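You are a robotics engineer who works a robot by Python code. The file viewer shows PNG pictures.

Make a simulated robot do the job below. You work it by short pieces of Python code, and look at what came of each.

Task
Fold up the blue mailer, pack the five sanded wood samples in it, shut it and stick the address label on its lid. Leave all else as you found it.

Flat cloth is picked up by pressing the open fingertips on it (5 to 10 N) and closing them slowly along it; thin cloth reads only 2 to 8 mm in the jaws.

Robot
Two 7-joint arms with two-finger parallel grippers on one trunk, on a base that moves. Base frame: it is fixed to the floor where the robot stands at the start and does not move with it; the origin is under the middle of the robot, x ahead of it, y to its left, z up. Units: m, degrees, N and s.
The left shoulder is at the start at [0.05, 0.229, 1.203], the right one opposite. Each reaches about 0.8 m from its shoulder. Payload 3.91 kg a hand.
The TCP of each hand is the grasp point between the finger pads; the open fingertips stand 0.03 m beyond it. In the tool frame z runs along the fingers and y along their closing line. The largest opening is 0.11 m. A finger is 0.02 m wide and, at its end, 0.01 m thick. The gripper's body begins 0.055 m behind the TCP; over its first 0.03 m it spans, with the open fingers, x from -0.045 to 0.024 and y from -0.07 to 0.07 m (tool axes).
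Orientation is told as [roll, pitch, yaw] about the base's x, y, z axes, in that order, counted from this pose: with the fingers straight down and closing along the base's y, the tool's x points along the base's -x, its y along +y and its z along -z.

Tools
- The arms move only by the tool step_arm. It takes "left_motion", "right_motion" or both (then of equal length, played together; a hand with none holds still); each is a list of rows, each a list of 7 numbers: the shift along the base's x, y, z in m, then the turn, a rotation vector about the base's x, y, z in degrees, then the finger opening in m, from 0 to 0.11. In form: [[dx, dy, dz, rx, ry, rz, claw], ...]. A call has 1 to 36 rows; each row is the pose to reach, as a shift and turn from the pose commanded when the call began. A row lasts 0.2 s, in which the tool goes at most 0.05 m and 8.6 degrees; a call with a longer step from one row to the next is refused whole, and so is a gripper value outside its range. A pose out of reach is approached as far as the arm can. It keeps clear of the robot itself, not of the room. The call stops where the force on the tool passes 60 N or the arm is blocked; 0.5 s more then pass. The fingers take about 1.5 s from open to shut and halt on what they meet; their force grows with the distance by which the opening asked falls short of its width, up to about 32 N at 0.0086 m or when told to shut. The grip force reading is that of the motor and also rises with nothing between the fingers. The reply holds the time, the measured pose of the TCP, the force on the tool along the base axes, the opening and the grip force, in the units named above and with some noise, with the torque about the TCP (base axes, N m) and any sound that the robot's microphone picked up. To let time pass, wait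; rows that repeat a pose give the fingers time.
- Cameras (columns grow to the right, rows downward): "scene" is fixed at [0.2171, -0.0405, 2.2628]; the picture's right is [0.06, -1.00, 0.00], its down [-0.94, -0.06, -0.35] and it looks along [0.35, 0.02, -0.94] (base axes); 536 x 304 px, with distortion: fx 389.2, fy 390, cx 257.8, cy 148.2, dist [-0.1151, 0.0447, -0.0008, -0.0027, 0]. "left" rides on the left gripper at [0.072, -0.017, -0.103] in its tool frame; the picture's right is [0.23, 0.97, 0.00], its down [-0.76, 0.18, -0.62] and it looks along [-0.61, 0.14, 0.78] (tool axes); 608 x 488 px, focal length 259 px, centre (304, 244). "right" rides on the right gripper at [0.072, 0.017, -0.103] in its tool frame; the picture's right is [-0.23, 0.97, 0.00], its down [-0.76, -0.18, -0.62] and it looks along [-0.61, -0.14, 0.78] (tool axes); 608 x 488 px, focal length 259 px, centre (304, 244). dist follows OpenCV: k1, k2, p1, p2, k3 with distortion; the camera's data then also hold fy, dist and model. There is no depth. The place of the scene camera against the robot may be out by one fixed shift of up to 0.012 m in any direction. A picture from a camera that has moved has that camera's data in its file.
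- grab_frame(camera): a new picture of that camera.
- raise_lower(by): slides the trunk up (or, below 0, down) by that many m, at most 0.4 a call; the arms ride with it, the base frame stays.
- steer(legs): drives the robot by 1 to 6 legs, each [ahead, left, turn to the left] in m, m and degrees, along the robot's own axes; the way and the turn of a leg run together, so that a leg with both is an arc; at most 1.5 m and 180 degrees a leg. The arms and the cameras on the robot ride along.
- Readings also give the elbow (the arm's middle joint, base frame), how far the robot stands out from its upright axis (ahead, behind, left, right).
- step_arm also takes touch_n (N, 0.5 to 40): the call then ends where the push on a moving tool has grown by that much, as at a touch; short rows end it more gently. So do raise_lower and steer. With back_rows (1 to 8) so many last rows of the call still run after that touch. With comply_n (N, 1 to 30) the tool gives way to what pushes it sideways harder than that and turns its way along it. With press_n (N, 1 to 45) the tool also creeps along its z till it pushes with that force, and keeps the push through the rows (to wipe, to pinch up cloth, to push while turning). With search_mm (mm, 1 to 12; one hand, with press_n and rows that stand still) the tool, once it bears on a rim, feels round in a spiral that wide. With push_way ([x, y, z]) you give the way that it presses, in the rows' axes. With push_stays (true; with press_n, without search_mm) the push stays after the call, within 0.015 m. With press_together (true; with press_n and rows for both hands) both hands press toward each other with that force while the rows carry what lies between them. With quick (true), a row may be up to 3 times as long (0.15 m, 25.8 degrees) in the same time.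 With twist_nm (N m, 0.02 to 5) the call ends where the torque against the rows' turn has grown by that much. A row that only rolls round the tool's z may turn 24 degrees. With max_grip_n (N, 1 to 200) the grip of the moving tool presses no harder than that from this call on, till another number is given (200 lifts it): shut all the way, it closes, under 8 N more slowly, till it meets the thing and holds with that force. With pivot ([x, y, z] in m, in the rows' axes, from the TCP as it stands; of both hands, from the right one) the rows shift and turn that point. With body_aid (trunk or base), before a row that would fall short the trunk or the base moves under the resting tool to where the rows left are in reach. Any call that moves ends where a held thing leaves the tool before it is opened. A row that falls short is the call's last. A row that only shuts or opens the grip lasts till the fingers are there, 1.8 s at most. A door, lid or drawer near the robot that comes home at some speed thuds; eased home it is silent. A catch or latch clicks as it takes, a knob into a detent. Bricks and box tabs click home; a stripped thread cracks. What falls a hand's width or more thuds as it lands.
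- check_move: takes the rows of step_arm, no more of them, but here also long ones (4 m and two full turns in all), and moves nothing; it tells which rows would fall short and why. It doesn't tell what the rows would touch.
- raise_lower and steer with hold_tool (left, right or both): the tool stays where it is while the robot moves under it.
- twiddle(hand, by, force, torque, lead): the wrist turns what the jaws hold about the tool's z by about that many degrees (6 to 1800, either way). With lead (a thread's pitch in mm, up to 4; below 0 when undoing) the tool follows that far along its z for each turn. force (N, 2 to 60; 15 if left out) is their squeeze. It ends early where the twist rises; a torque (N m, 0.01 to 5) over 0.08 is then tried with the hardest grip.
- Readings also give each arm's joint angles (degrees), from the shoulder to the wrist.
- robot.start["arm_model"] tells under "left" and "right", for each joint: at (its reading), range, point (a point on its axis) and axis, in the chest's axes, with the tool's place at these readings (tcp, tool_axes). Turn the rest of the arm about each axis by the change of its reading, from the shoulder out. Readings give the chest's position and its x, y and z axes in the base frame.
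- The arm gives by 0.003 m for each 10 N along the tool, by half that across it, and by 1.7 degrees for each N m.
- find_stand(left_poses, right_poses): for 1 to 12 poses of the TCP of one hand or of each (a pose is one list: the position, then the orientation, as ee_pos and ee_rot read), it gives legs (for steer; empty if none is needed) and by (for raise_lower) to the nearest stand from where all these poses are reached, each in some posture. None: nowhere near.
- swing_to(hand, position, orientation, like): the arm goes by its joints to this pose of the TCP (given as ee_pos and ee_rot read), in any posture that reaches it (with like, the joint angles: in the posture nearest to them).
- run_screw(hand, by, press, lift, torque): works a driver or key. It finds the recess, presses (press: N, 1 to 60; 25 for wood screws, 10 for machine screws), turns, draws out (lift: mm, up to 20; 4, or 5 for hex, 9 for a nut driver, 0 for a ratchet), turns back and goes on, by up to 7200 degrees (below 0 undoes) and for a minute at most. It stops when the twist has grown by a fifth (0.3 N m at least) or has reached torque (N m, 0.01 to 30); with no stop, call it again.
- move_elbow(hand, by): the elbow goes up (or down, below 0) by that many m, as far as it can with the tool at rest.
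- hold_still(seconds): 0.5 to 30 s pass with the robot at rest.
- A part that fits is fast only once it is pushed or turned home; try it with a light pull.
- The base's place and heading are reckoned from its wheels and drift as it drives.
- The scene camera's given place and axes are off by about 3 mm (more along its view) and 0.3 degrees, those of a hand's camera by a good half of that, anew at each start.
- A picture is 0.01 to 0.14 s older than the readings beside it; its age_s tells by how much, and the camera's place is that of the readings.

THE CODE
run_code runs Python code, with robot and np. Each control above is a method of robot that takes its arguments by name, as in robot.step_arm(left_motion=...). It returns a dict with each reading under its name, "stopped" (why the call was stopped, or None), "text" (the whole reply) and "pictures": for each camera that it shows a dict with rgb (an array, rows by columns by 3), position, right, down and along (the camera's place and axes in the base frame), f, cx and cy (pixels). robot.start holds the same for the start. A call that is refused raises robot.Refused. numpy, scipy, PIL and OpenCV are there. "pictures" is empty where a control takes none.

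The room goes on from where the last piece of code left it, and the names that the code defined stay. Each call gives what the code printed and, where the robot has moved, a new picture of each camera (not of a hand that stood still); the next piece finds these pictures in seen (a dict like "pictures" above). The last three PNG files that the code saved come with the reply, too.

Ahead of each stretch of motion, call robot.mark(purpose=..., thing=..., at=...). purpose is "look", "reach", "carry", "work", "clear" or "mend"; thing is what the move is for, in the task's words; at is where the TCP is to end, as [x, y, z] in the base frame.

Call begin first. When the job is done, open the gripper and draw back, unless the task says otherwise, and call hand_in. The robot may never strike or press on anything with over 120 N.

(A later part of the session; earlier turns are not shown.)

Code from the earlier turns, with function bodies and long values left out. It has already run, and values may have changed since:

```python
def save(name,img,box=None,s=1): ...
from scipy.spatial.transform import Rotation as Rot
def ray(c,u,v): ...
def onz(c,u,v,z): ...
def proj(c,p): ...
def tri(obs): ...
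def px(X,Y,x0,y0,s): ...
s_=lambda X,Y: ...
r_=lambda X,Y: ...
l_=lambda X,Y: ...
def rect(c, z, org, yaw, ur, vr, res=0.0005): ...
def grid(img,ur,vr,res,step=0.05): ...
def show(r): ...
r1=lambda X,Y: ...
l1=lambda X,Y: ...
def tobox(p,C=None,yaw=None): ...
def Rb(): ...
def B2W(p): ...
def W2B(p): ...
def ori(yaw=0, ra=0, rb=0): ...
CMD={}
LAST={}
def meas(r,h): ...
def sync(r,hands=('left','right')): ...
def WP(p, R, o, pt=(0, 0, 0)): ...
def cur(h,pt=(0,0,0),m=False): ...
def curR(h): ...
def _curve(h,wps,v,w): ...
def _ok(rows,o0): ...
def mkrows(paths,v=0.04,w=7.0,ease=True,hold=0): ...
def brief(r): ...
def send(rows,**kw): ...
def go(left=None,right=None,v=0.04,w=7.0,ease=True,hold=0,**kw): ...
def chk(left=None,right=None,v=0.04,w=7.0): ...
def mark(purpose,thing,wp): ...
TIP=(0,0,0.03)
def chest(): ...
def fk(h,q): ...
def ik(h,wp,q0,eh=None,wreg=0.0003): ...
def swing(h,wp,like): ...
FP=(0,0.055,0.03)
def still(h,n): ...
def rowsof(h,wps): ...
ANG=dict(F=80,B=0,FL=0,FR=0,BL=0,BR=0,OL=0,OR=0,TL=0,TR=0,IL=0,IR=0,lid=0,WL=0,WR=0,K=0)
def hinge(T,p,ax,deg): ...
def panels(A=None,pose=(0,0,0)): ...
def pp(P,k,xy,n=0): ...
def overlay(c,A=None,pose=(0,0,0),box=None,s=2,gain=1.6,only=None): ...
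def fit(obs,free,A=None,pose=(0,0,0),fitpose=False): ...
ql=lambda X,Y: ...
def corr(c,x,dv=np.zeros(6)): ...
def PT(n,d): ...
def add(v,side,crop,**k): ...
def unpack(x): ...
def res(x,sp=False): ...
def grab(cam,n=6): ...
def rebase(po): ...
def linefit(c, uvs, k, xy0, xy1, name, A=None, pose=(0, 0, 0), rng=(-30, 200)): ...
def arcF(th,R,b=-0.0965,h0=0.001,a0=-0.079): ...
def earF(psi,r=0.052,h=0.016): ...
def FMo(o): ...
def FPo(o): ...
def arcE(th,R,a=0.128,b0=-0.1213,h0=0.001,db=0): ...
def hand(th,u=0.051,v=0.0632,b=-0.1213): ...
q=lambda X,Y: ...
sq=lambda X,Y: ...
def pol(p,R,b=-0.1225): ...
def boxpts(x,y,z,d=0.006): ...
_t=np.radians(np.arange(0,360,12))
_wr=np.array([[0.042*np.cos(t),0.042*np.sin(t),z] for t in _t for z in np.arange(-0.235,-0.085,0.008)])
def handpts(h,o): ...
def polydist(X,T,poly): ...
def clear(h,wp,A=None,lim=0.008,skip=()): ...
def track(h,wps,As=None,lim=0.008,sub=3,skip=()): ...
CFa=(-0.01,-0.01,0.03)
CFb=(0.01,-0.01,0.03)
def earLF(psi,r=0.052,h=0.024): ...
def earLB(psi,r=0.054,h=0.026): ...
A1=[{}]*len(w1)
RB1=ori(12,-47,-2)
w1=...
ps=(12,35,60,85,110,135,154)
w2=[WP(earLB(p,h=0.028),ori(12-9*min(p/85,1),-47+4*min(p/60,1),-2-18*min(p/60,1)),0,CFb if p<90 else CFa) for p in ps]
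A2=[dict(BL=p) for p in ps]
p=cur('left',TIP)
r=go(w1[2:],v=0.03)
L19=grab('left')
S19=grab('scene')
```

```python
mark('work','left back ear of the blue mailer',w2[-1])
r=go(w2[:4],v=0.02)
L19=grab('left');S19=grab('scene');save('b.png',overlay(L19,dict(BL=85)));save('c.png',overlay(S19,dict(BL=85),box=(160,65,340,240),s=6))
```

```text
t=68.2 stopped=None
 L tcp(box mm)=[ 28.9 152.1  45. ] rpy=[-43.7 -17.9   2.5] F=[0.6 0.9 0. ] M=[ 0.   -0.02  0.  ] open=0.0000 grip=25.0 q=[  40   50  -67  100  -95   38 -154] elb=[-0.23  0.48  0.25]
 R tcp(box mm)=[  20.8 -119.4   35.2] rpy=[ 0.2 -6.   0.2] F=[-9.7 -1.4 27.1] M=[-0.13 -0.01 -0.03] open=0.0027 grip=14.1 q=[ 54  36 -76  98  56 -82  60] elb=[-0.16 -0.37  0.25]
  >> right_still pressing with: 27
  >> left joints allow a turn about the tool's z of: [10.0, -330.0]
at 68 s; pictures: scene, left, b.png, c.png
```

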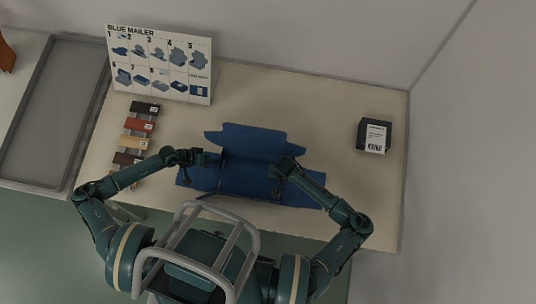

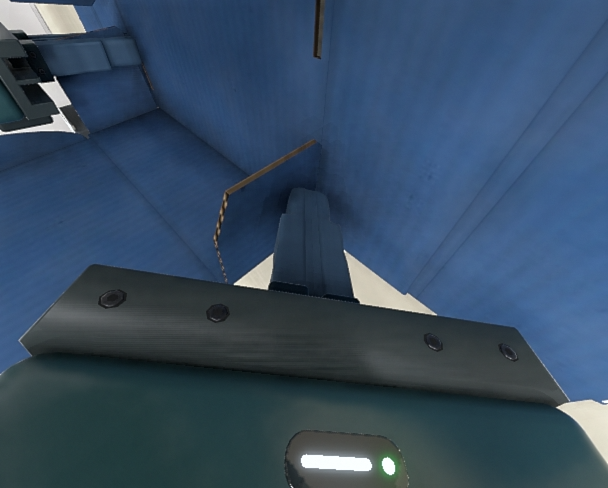

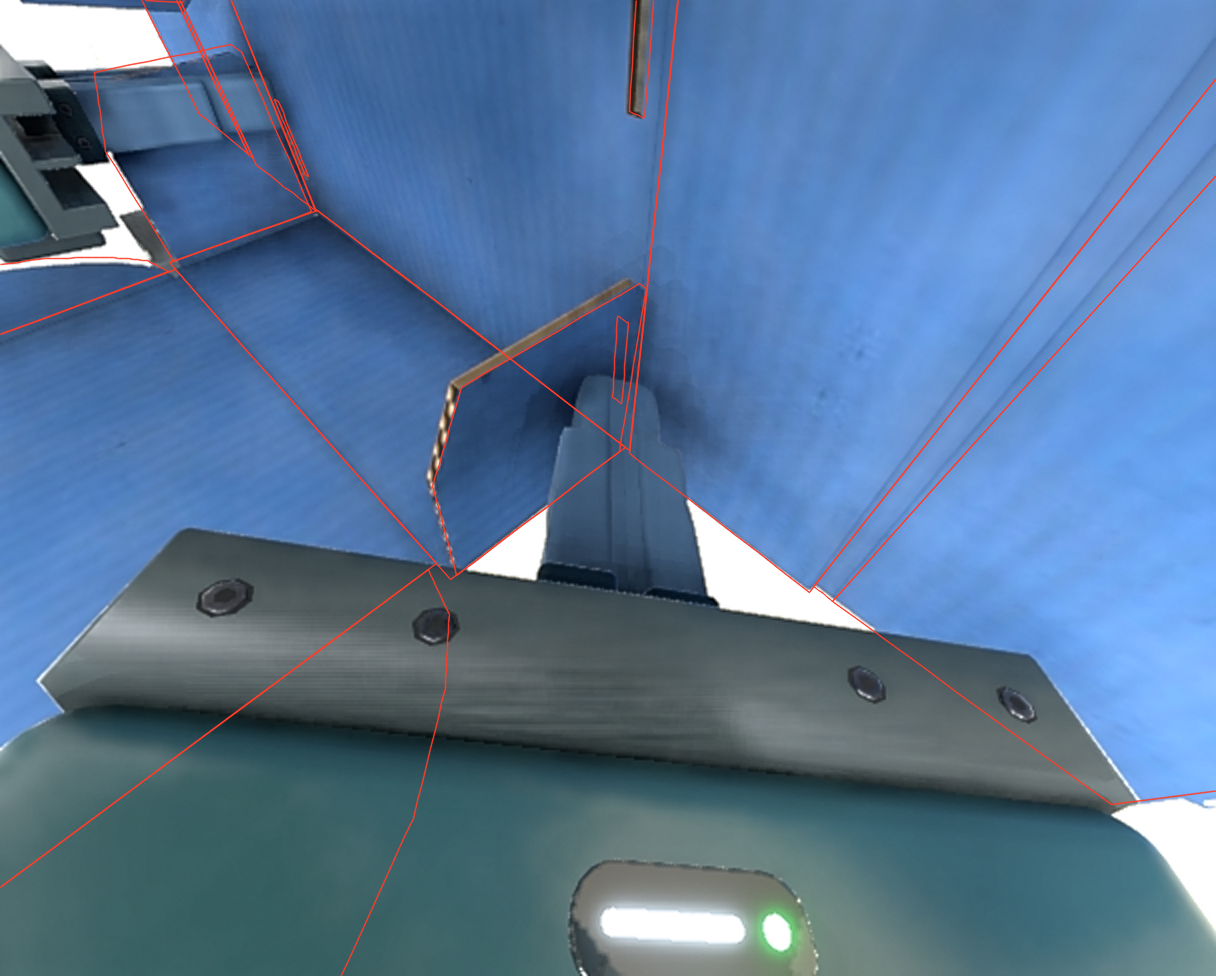

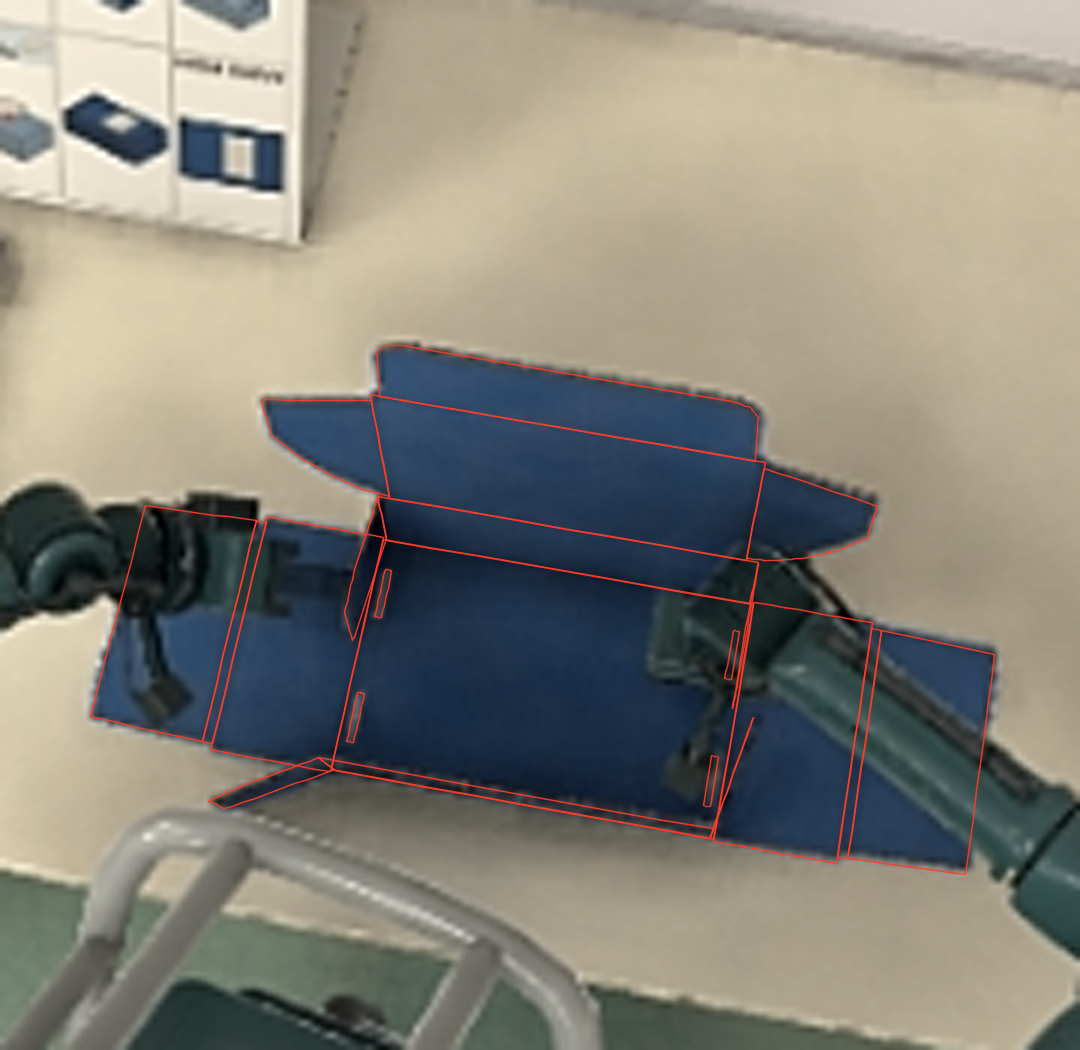

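```python
RFo=ori(5,-40,2)
w3=[w2[5],w2[4],WP([0.022,0.135,0.028],ori(3,-43,-18),0,CFb),WP([-0.02,0.18,0.028],ori(4,-42,-10),0,CFb),WP([-0.10,0.203,0.026],ori(5,-40,0),0,CFb),WP([-0.135,0.197,0.024],RFo,0,CFa),WP([-0.134,0.168,0.024],RFo,0,CFa)]
A3=[dict(BL=135),dict(BL=110),dict(BL=90)]+[dict(BL=90)]*4
track('left',w2[4:]+w3,[dict(BL=p) for p in (110,135,154)]+A3,skip=('base','OL','TL','IL','BL'))
chk(w2[4:]+w3,v=0.028)
mark('work','left back ear of the blue mailer',w2[-1])
r=go(w2[4:],v=0.02)
L19=grab('left',3);save('a.png',overlay(L19,dict(BL=154)))
mark('reach','left front ear of the blue mailer',w3[-1])
r=go(w3,v=0.032)
L20=grab('left');S20=grab('scene');save('b.png',overlay(L20,dict(BL=90)));save('c.png',overlay(S20,dict(BL=90),box=(160,65,340,240),s=6))
```

```text
0 [  39   48  -68  102 -102   36 -147]  
1 [  40   44  -68   99 -104   37 -146]  
2 [  42   42  -69   96 -103   38 -146]  
3 [  41   44  -69   99 -104   37 -145]  
4 [  39   48  -69  102 -102   36 -147]  
5 [  40   51  -66   99  -92   39 -156]  
6 [  37   59  -65  103  -84   44 -157]  
7 [  33   69  -67  113  -82   46 -151]  
8 [  29   74  -70  122  -86   40 -146]  
9 [  30   69  -71  123  -94   41 -137]  1.0:f-/FL 8
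15 rows: every row is in reach
t=69.8 stopped=None
 L tcp(box mm)=[38.1 99.6 38.7] rpy=[-43.6 -17.7   2.3] F=[ 0.   0.8 -0.3] M=[ 0.01  0.04 -0.02] open=0.0000 grip=25.2 q=[  42   42  -69   96 -104   38 -146] elb=[-0.2   0.45  0.23]
 R tcp(box mm)=[  20.9 -119.4   35.2] rpy=[ 0.2 -6.   0. ] F=[-9.  -4.  26.7] M=[-0.09  0.07 -0.05] open=0.0027 grip=13.6 q=[ 54  36 -76  98  56 -82  60] elb=[-0.16 -0.37  0.25]
  >> right_still pressing with: 27
  >> left joints allow a turn about the tool's z of: [30.0, -350.0]
t=73.2 stopped=None
 L tcp(box mm)=[-143.3  192.6   42. ] rpy=[-39.7   5.3   3.7] F=[-0.3  0.1 -0.4] M=[ 0.02  0.   -0.02] open=0.0000 grip=24.4 q=[  30   69  -70  123  -94   42 -138] elb=[-0.3   0.54  0.3 ]
 R tcp(box mm)=[  21.1 -119.3   35.2] rpy=[ 0.1 -6.   0. ] F=[-8.1 -2.2 26.7] M=[-0.12  0.08 -0.05] open=0.0027 grip=13.6 q=[ 54  36 -76  98  56 -83  60] elb=[-0.16 -0.37  0.25]
  >> right_still pressing with: 27
  >> left joints allow a turn about the tool's z of: [30.0, -310.0]
at 73 s; pictures: scene, left, a.png, b.png, c.png
```

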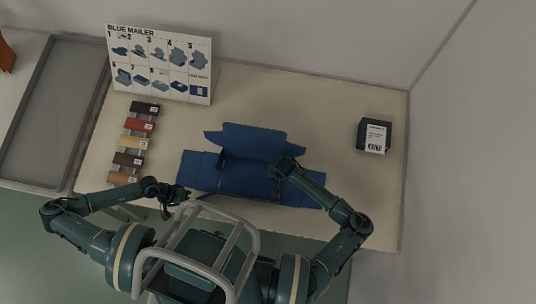

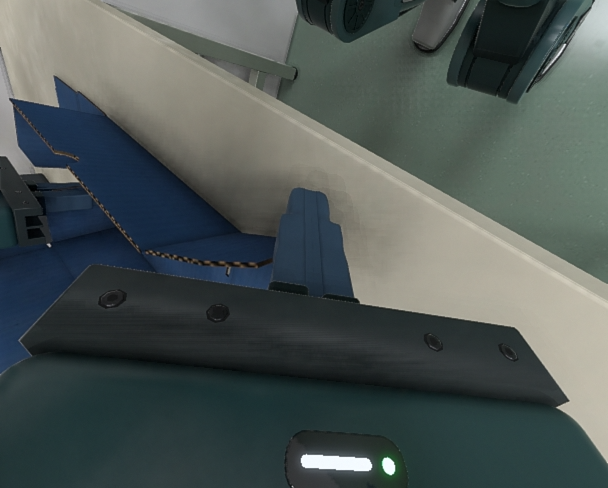

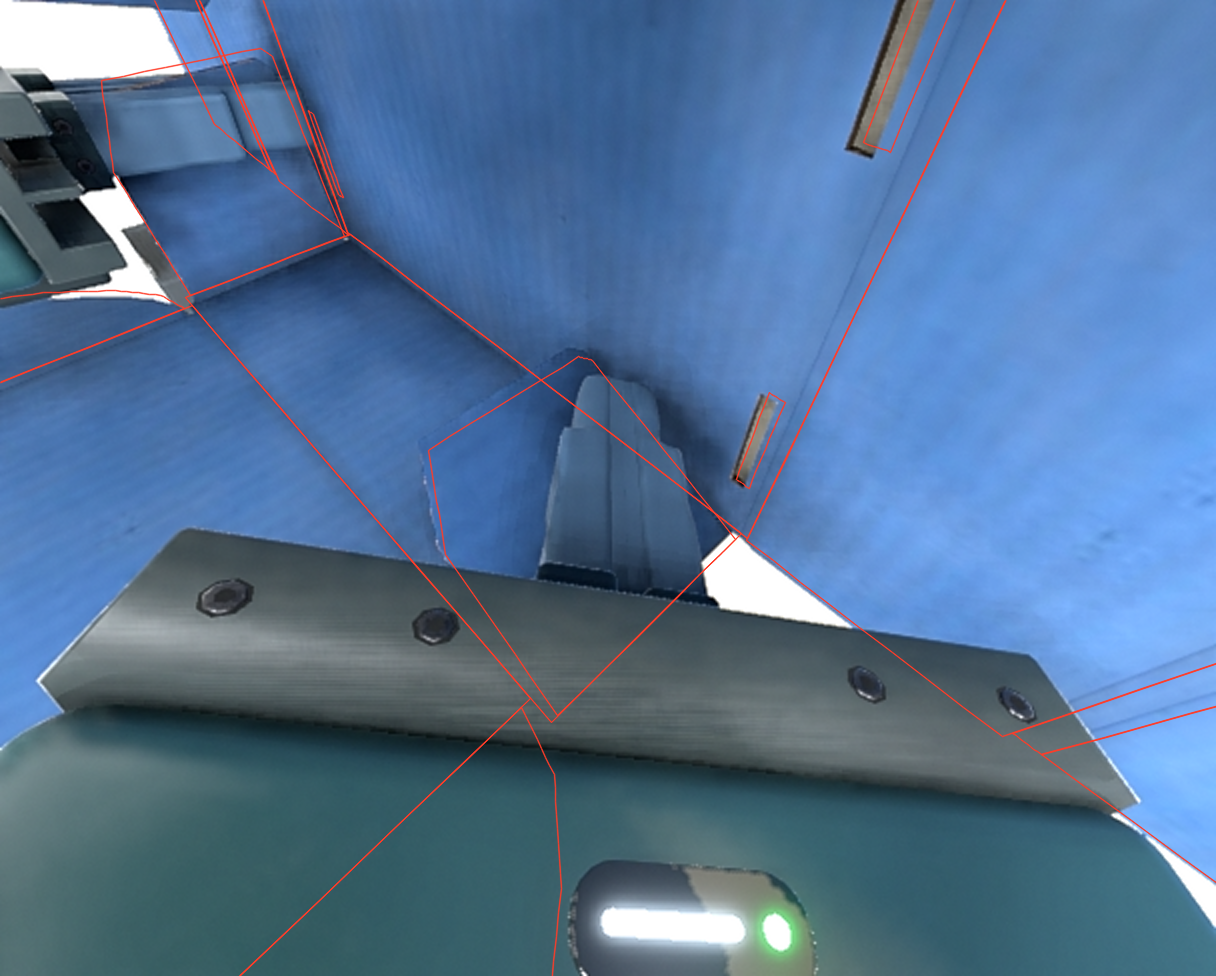

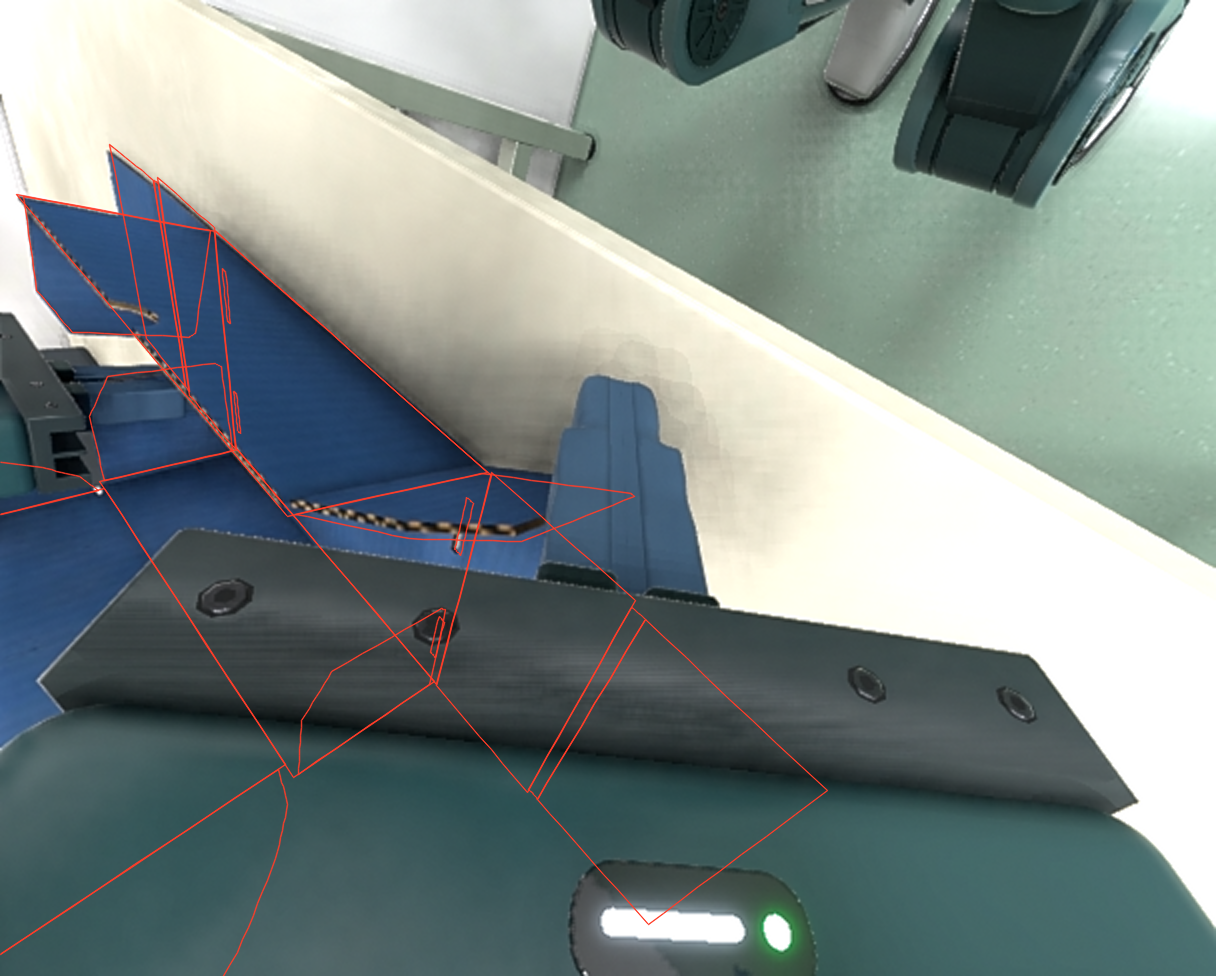

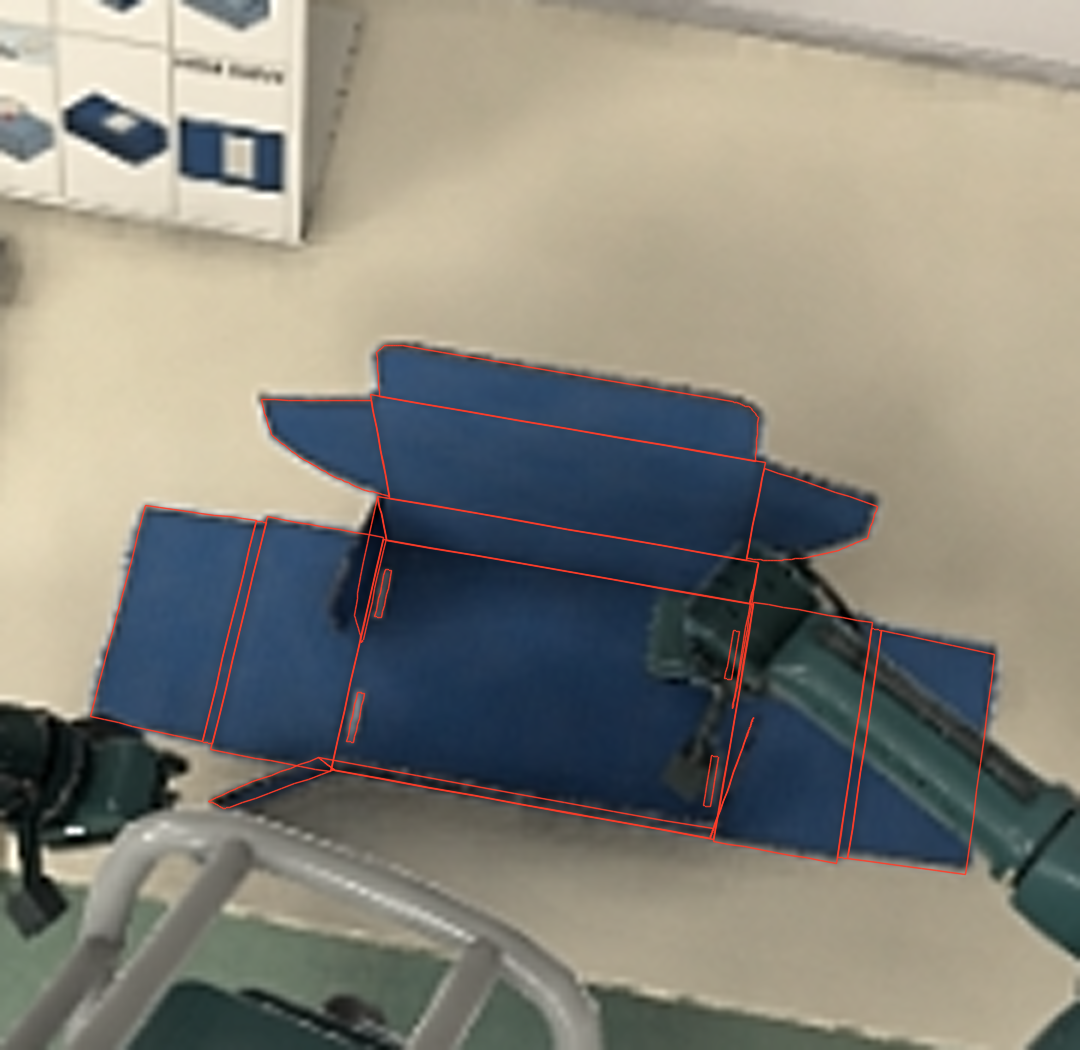

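```python
ANG['BL']=77
def earLF(psi,r=0.053,h=0.026):
    t=np.radians(psi);return np.array([-0.0825+r*np.sin(t),0.1213+r*np.cos(t),h])
ps=(-35,-10,20,50,80,105,130,152,170)
w4=[WP(earLF(p),ori(5-5*np.clip(p/130,0,1),-40+8*np.clip(p/130,0,1),2),0,CFa if p<90 else CFb) for p in ps];A4=[dict(FL=max(p,-30)) for p in ps]
w5=[w4[-2],w4[-3],WP([-0.028,0.115,0.026],ori(0,-33,0),0,CFb),WP([-0.018,0.146,0.027],ori(2,-38,-8),0,CFb),WP([0.012,0.148,0.028],ori(3,-42,-17),0,CFb)]
A5=[dict(FL=152),dict(FL=130),dict(FL=100),dict(FL=88),dict(FL=88)]
ps2=(82,110,135,155,170)
w6=[WP(earLB(p,h=0.028),ori(3,-43,-20-3*(p>140)),0,CFb if p<90 else CFa) for p in ps2];A6=[dict(FL=88,BL=p) for p in ps2]
track('left',w4+w5+w6,A4+A5+A6,skip=('base','OL','TL','IL'),lim=0.005,sub=2)
chk(w4+w5+w6,v=0.028)
mark('work','left front ear of the blue mailer',w4[-1])
r=go(w4,v=0.024)
L21=grab('left',3);save('a.png',overlay(L21,dict(FL=170)))
```

```text
0 [  32   67  -69  120  -92   44 -138]  0.5:f+/FL 3,f-/FL 0 | 1.0:f+/FL 0,f-/FL 0
1 [  33   66  -68  116  -88   47 -142]  0.5:f+/FL 0,f-/FL 0 | 1.0:f+/FL 0,f-/FL 0
2 [  36   62  -67  111  -88   50 -142]  0.5:f+/FL 1,f-/FL 0 | 1.0:f+/FL 5,f-/FL 0
3 [  40   57  -68  108  -91   54 -140]  0.5:f-/FL 0 | 1.0:f-/FL 0
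4 [  43   51  -69  106  -95   56 -135]  0.5:f-/FL 0 | 1.0:f-/FL 0
5 [  46   46  -70  102  -98   58 -133]  0.5:f-/FL 0 | 1.0:f-/FL 0
6 [  46   43  -72  105 -102   59 -128]  0.5:f-/FL 0 | 1.0:f-/FL 0
7 [  45   43  -73  107 -105   59 -124]  0.5:f+/FL 4,f-/FL 0 | 1.0:f+/FL 3,f-/FL 0
8 [  44   43  -73  110 -108   59 -121]  0.5:f+/FL 2,f-/FL 0 | 1.0:f+/FL 0,f-/FL 0
9 [  45   43  -73  107 -105   59 -124]  0.5:f+/FL 2,f-/FL 0 | 1.0:f+/FL 3,f-/FL 0
10 [  46   43  -72  105 -102   60 -128]  0.5:f+/FL 4,f-/FL 0 | 1.0:f-/FL 0
11 [  45   47  -70  103  -99   58 -135]  0.5:f-/FL 2 | 1.0:f-/FL 3
12 [  41   54  -67  105  -95   48 -145]  
13 [  38   53  -64  101  -92   41 -155]  
14 [  39   50  -65   99  -95   39 -155]  1.0:f-/BL 0
15 [  37   48  -66  102 -103   37 -148]  0.5:f-/BL 0 | 1.0:f-/BL 0
16 [  39   44  -66   99 -105   38 -146]  0.5:f-/BL 0 | 1.0:f+/BL 4,f-/BL 0
17 [  40   41  -67   97 -107   37 -147]  0.5:f+/BL 3,f-/BL 0 | 1.0:f+/BL 1,f-/BL 0
18 [  41   39  -66   94 -105   38 -148]  0.5:f+/BL 0,f-/BL 0 | 1.0:f+/B 5,f+/BL 0,f-/BL 0,body/WL 1
18 rows: every row is in reach
t=75.9 stopped=None
 L tcp(box mm)=[-62.8  92.9  46.2] rpy=[-32.    1.8   0. ] F=[1.9 0.7 0.4] M=[ 0.01 -0.03  0.02] open=0.0000 grip=24.5 q=[  45   44  -74  111 -108   58 -121] elb=[-0.2   0.46  0.24]
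 R tcp(box mm)=[  21.2 -119.3   35.1] rpy=[ 0.1 -6.   0. ] F=[-7.9 -1.7 27.1] M=[-0.17  0.04 -0.04] open=0.0027 grip=13.6 q=[ 54  36 -76  98  56 -82  60] elb=[-0.16 -0.37  0.25]
  >> right_still pressing with: 27
  >> left joints allow a turn about the tool's z of: [50.0, -320.0]
at 76 s; pictures: scene, left, a.png
```

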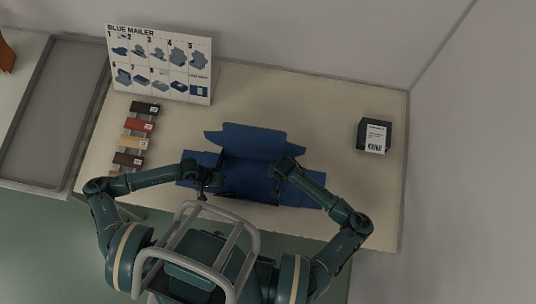

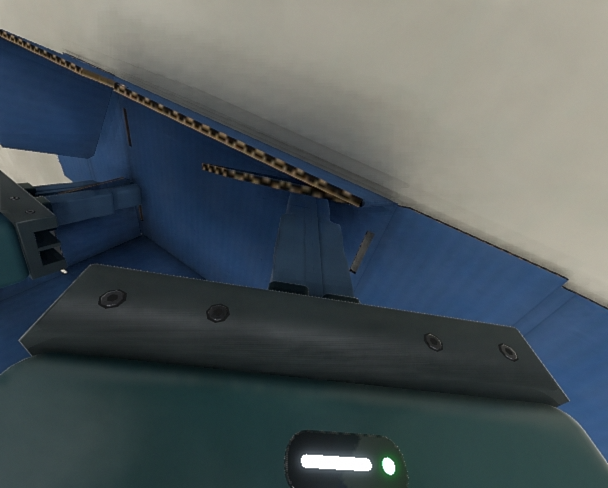

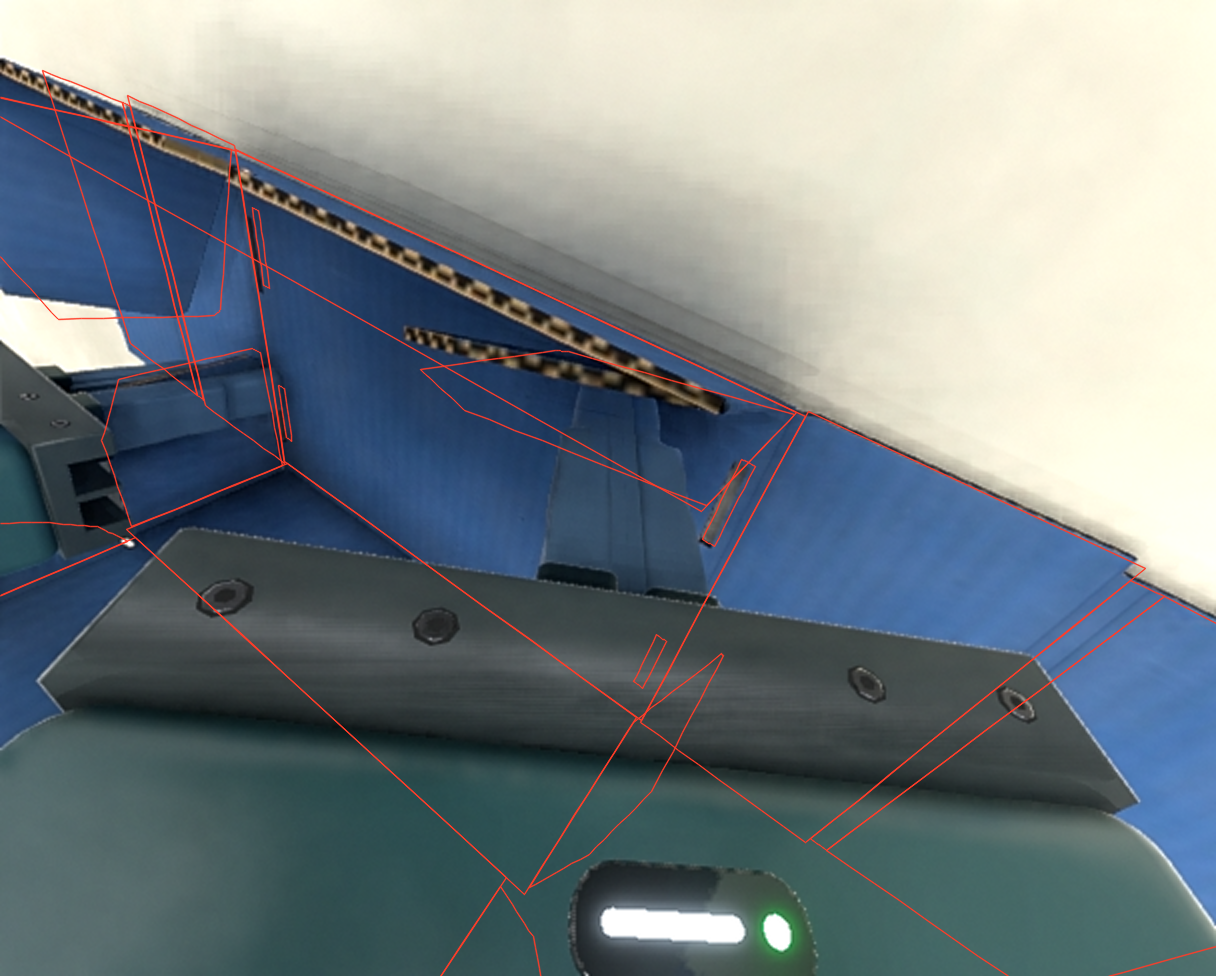

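```python
w6=[WP(earLB(p,h=0.028),ori(1,-43,-20-7*np.clip((p-100)/55,0,1)),0,CFb if p<90 else CFa) for p in (82,110,135,155,169)]
track('left',w5+w6,A5+A6,skip=('base','OL','TL','IL','FL','BL'),lim=0.006,sub=2)
mark('work','left back ear of the blue mailer',w6[-1])
r=go(w5+w6,v=0.024)
L22=grab('left',3);S22=grab('scene');save('a.png',overlay(L22,dict(FL=85,BL=169)));save('c.png',overlay(S22,dict(FL=85,BL=169),box=(160,65,340,240),s=6))
```

```text
0 [  46   43  -74  107 -105   58 -124]  
1 [  47   44  -73  104 -102   59 -128]  
2 [  46   47  -71  103  -99   57 -135]  
3 [  41   54  -68  104  -95   47 -145]  
4 [  39   54  -65  101  -92   40 -156]  
5 [  39   50  -66   99  -94   38 -158]  
6 [  38   48  -67  102 -103   36 -150]  
7 [  38   45  -67  101 -109   34 -148]  
8 [  39   42  -67   98 -111   33 -148]  
9 [  40   40  -67   95 -109   34 -150]  1.0:f+/B 4,body/WL 5
t=78.7 stopped=None
 L tcp(box mm)=[53.8 95.5 38.5] rpy=[-43.1 -26.1   0.5] F=[-0.4  1.4 -0.9] M=[0.01 0.06 0.  ] open=0.0000 grip=24.6 q=[  42   41  -70   95 -108   33 -149] elb=[-0.2   0.44  0.23]
 R tcp(box mm)=[  21.3 -119.3   35.1] rpy=[ 0.2 -6.   0. ] F=[-7.5 -1.5 27. ] M=[-0.14  0.05 -0.04] open=0.0027 grip=13.7 q=[ 54  36 -76  98  56 -82  60] elb=[-0.16 -0.37  0.25]
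  >> right_still pressing with: 27
  >> left joints allow a turn about the tool's z of: [110.0, -350.0]
at 79 s; pictures: scene, left, a.png, c.png
```

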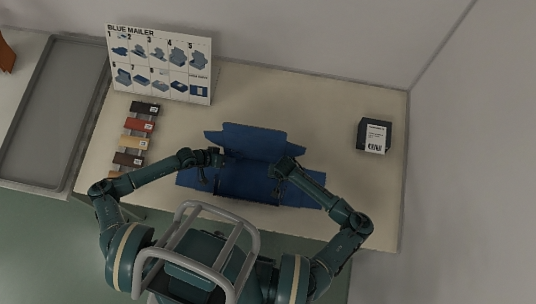

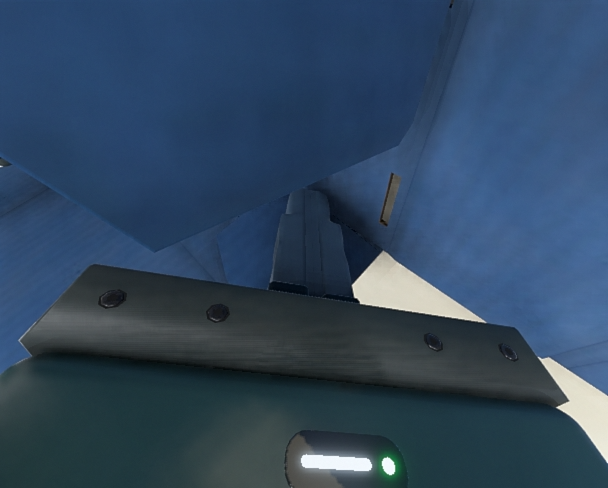

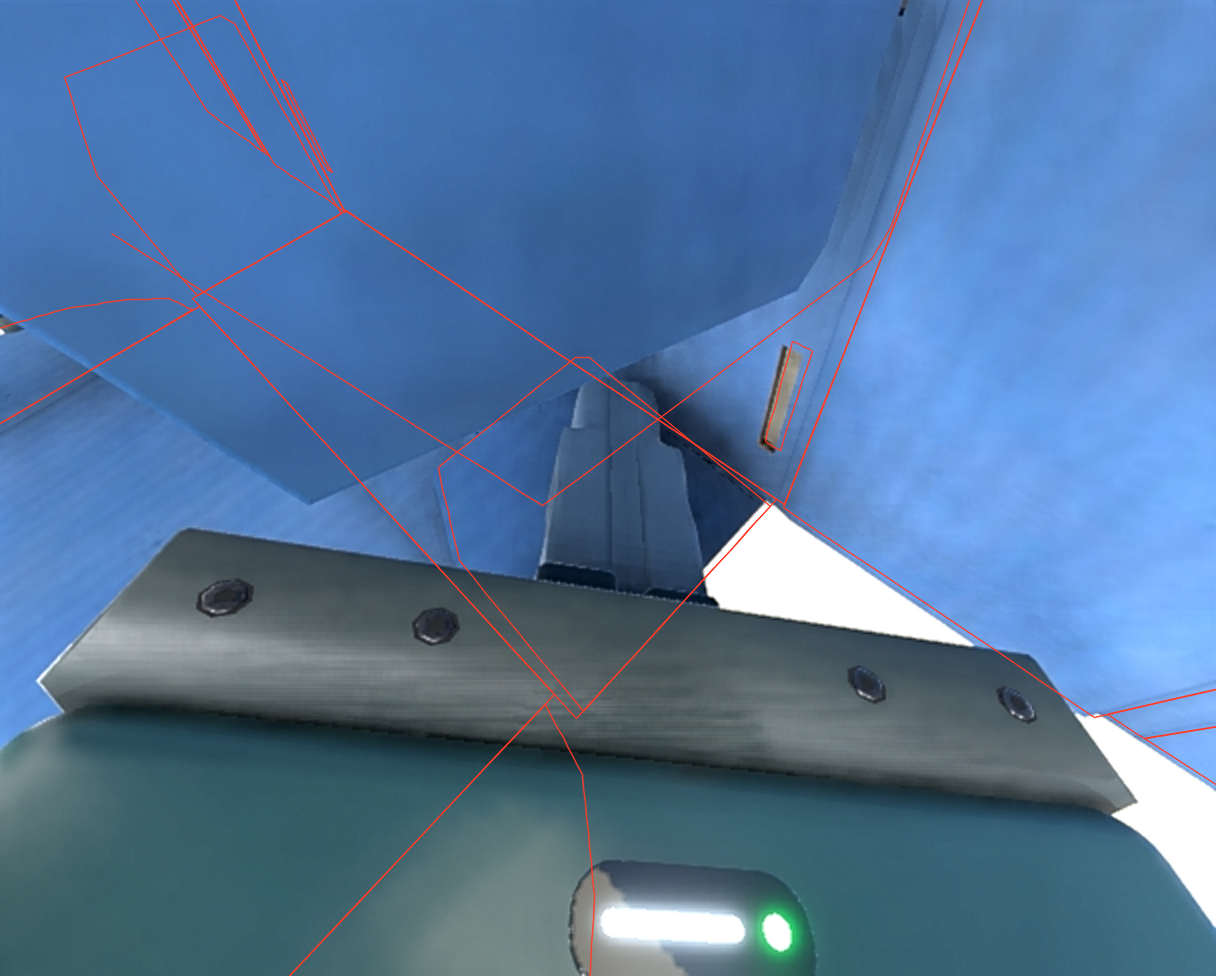

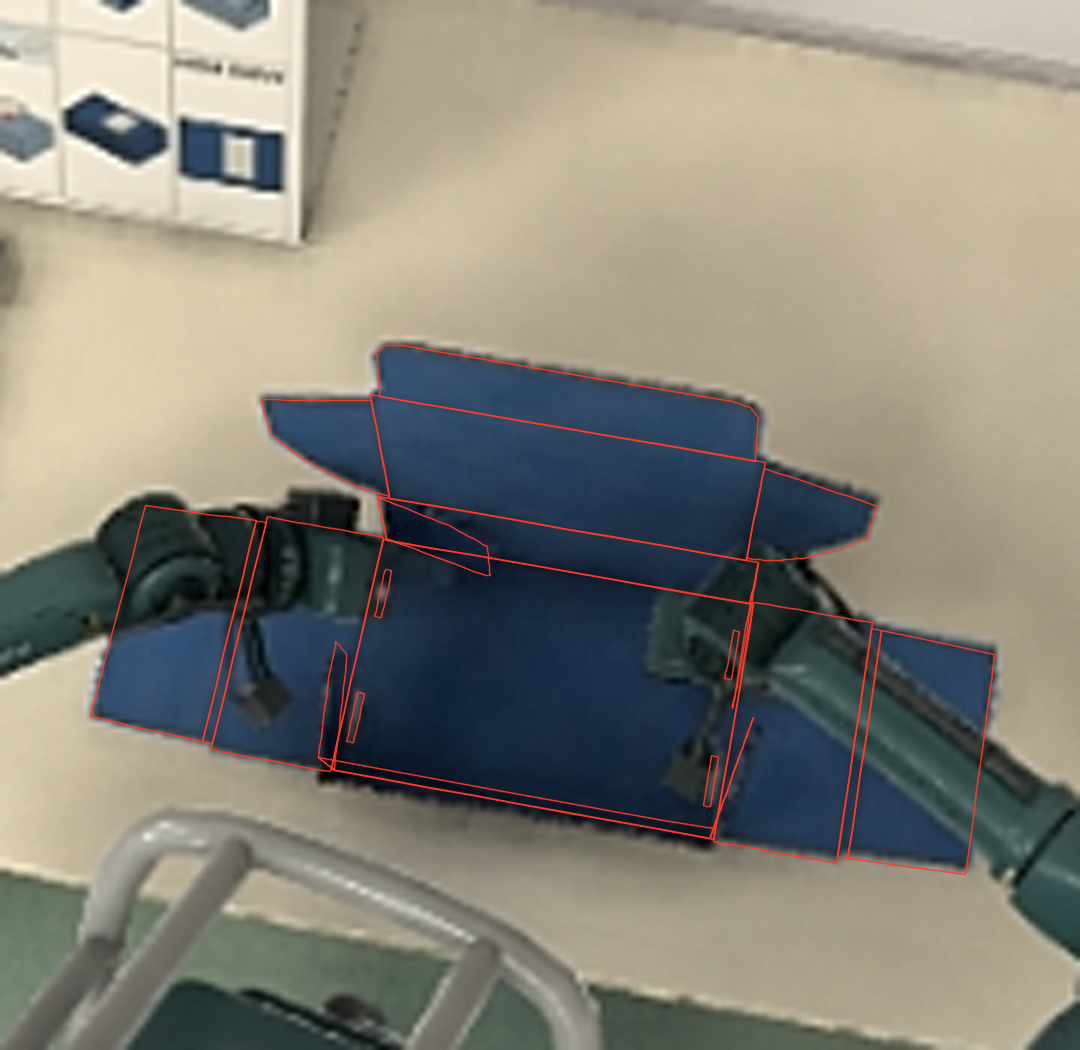

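```python
ANG.update(F=70,FL=86,BL=87)
RP=ori(0,-28,0)
w7=[w6[-2],w6[-3],w6[-4],WP([0.018,0.142,0.03],ori(1,-42,-18),0,CFb),WP([-0.05,0.165,0.04],ori(1,-36,-8),0,CFb),WP([-0.118,0.152,0.055],RP,0,CFa),WP([-0.114,0.10,0.062],RP,0,CFa)]
A7=[dict(BL=155),dict(BL=135),dict(BL=110)]+[{}]*4
w8=[WP([-0.079,0.098,0.064],RP,0,CFa)]
RSL=ori(0,-2.5,0)
w9=[WP([-0.096,0.105,0.064],RP,0,CFa),WP([-0.105,0.165,0.055],ori(0,-20,0),0.025,TIP),WP([-0.04,0.228,0.035],ori(0,-7,0),0.085,TIP),WP([0.0,0.291,0.009],RSL,0.11,FP)]
track('left',w7+w8+w9,A7+[dict(F=91)]+[dict(F=82)]*4,skip=('base','OL','TL','IL'),lim=0.005,sub=2)
mark('work','front wall of the blue mailer',w8[-1])
r=go(w7,v=0.032)
r=go(w8,v=0.012,hold=3)
S23=grab('scene');L23=grab('left');save('a.png',overlay(L23,dict(F=90)))
mark('reach','left side wall of the blue mailer',w9[-1])
r=go(w9,v=0.028)
L24=grab('left');S24=grab('scene');save('b.png',overlay(L24,dict(F=82)));save('c.png',overlay(S24,dict(F=82),box=(160,105,340,240),s=7))
```

```text
0 [  40   43  -70   98 -110   32 -148]  0.5:f+/BL 0,f-/BL 0 | 1.0:f+/BL 0,f-/BL 0
1 [  40   45  -70  101 -108   33 -147]  0.5:f+/BL 2,f-/BL 0 | 1.0:f+/BL 3,f-/BL 0
2 [  39   49  -69  102 -103   34 -150]  0.5:f+/BL 5,f-/BL 0 | 1.0:f-/BL 0
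3 [  40   53  -67  100  -93   39 -157]  
4 [  40   61  -68  113  -97   47 -141]  
5 [  40   64  -71  130 -110   58 -120]  
6 [  42   53  -72  129 -115   64 -110]  
7 [  45   50  -70  123 -111   65 -115]  0.5:f+/F 5,f+/FL 5,f-/F 5 | 1.0:f+/F 1,f+/FL 1,f-/F 1,f-/FL 4
8 [  44   53  -71  126 -112   64 -113]  0.5:f+/F 4,f+/FL 4,f-/F 4,f-/FL 4
9 [  45   58  -71  127 -112   70 -115]  
10 [  52   54  -73  113 -112   79 -123]  
11 [  54   48  -75  102 -115   81 -127]  
t=81.3 stopped=None
 L tcp(box mm)=[-126.2  122.4   83.6] rpy=[-27.9   0.2  -0.1] F=[ 1.  -0.8 -0.1] M=[0.02 0.   0.  ] open=0.0000 grip=25.2 q=[  43   53  -73  129 -115   64 -110] elb=[-0.23  0.49  0.26]
 R tcp(box mm)=[  21.7 -120.3   34.7] rpy=[ 0.1 -6.   0. ] F=[-7.6 -1.1 27.5] M=[-0.13  0.1  -0.03] open=0.0027 grip=13.6 q=[ 54  36 -76  98  56 -83  60] elb=[-0.16 -0.37  0.25]
  >> right_still pressing with: 27
  >> left joints allow a turn about the tool's z of: [70.0, -320.0]
t=82.7 stopped=None
 L tcp(box mm)=[-90.2 120.5  86.3] rpy=[-28.1   0.3  -0.1] F=[-0.1 -0.1  0.5] M=[0.01 0.   0.01] open=0.0000 grip=24.8 q=[  46   50  -72  123 -110   65 -114] elb=[-0.21  0.48  0.26]
 R tcp(box mm)=[  21.7 -120.3   34.7] rpy=[ 0.2 -6.   0. ] F=[-6.8 -1.4 27.3] M=[-0.17  0.09  0.  ] open=0.0027 grip=13.6 q=[ 54  36 -76  98  56 -83  60] elb=[-0.16 -0.37  0.25]
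  >> left_mean force: [-0.43, -0.08, -0.21]
  >> right_mean force: [-7.06, -0.5, 26.73]
  >> right_still pressing with: 27
  >> left joints allow a turn about the tool's z of: [60.0, -320.0]
t=85.0 stopped=None
 L tcp(box mm)=[ -0.8 236.4  41.7] rpy=[-2.8  0.  -0.1] F=[-0.2 -0.3  0.7] M=[ 0.02 -0.01 -0.01] open=0.1097 grip=0.2 q=[  54   48  -75  102 -114   81 -127] elb=[-0.19  0.47  0.28]
 R tcp(box mm)=[  21.8 -120.3   34.7] rpy=[ 0.2 -5.9  0. ] F=[-6.8 -1.4 26.7] M=[-0.13  0.1  -0.03] open=0.0027 grip=13.9 q=[ 54  36 -76  98  56 -83  60] elb=[-0.16 -0.37  0.25]
  >> right_still pressing with: 27
  >> left joints allow a turn about the tool's z of: [50.0, -330.0]
at 85 s; pictures: scene, left, a.png, b.png, c.png
```

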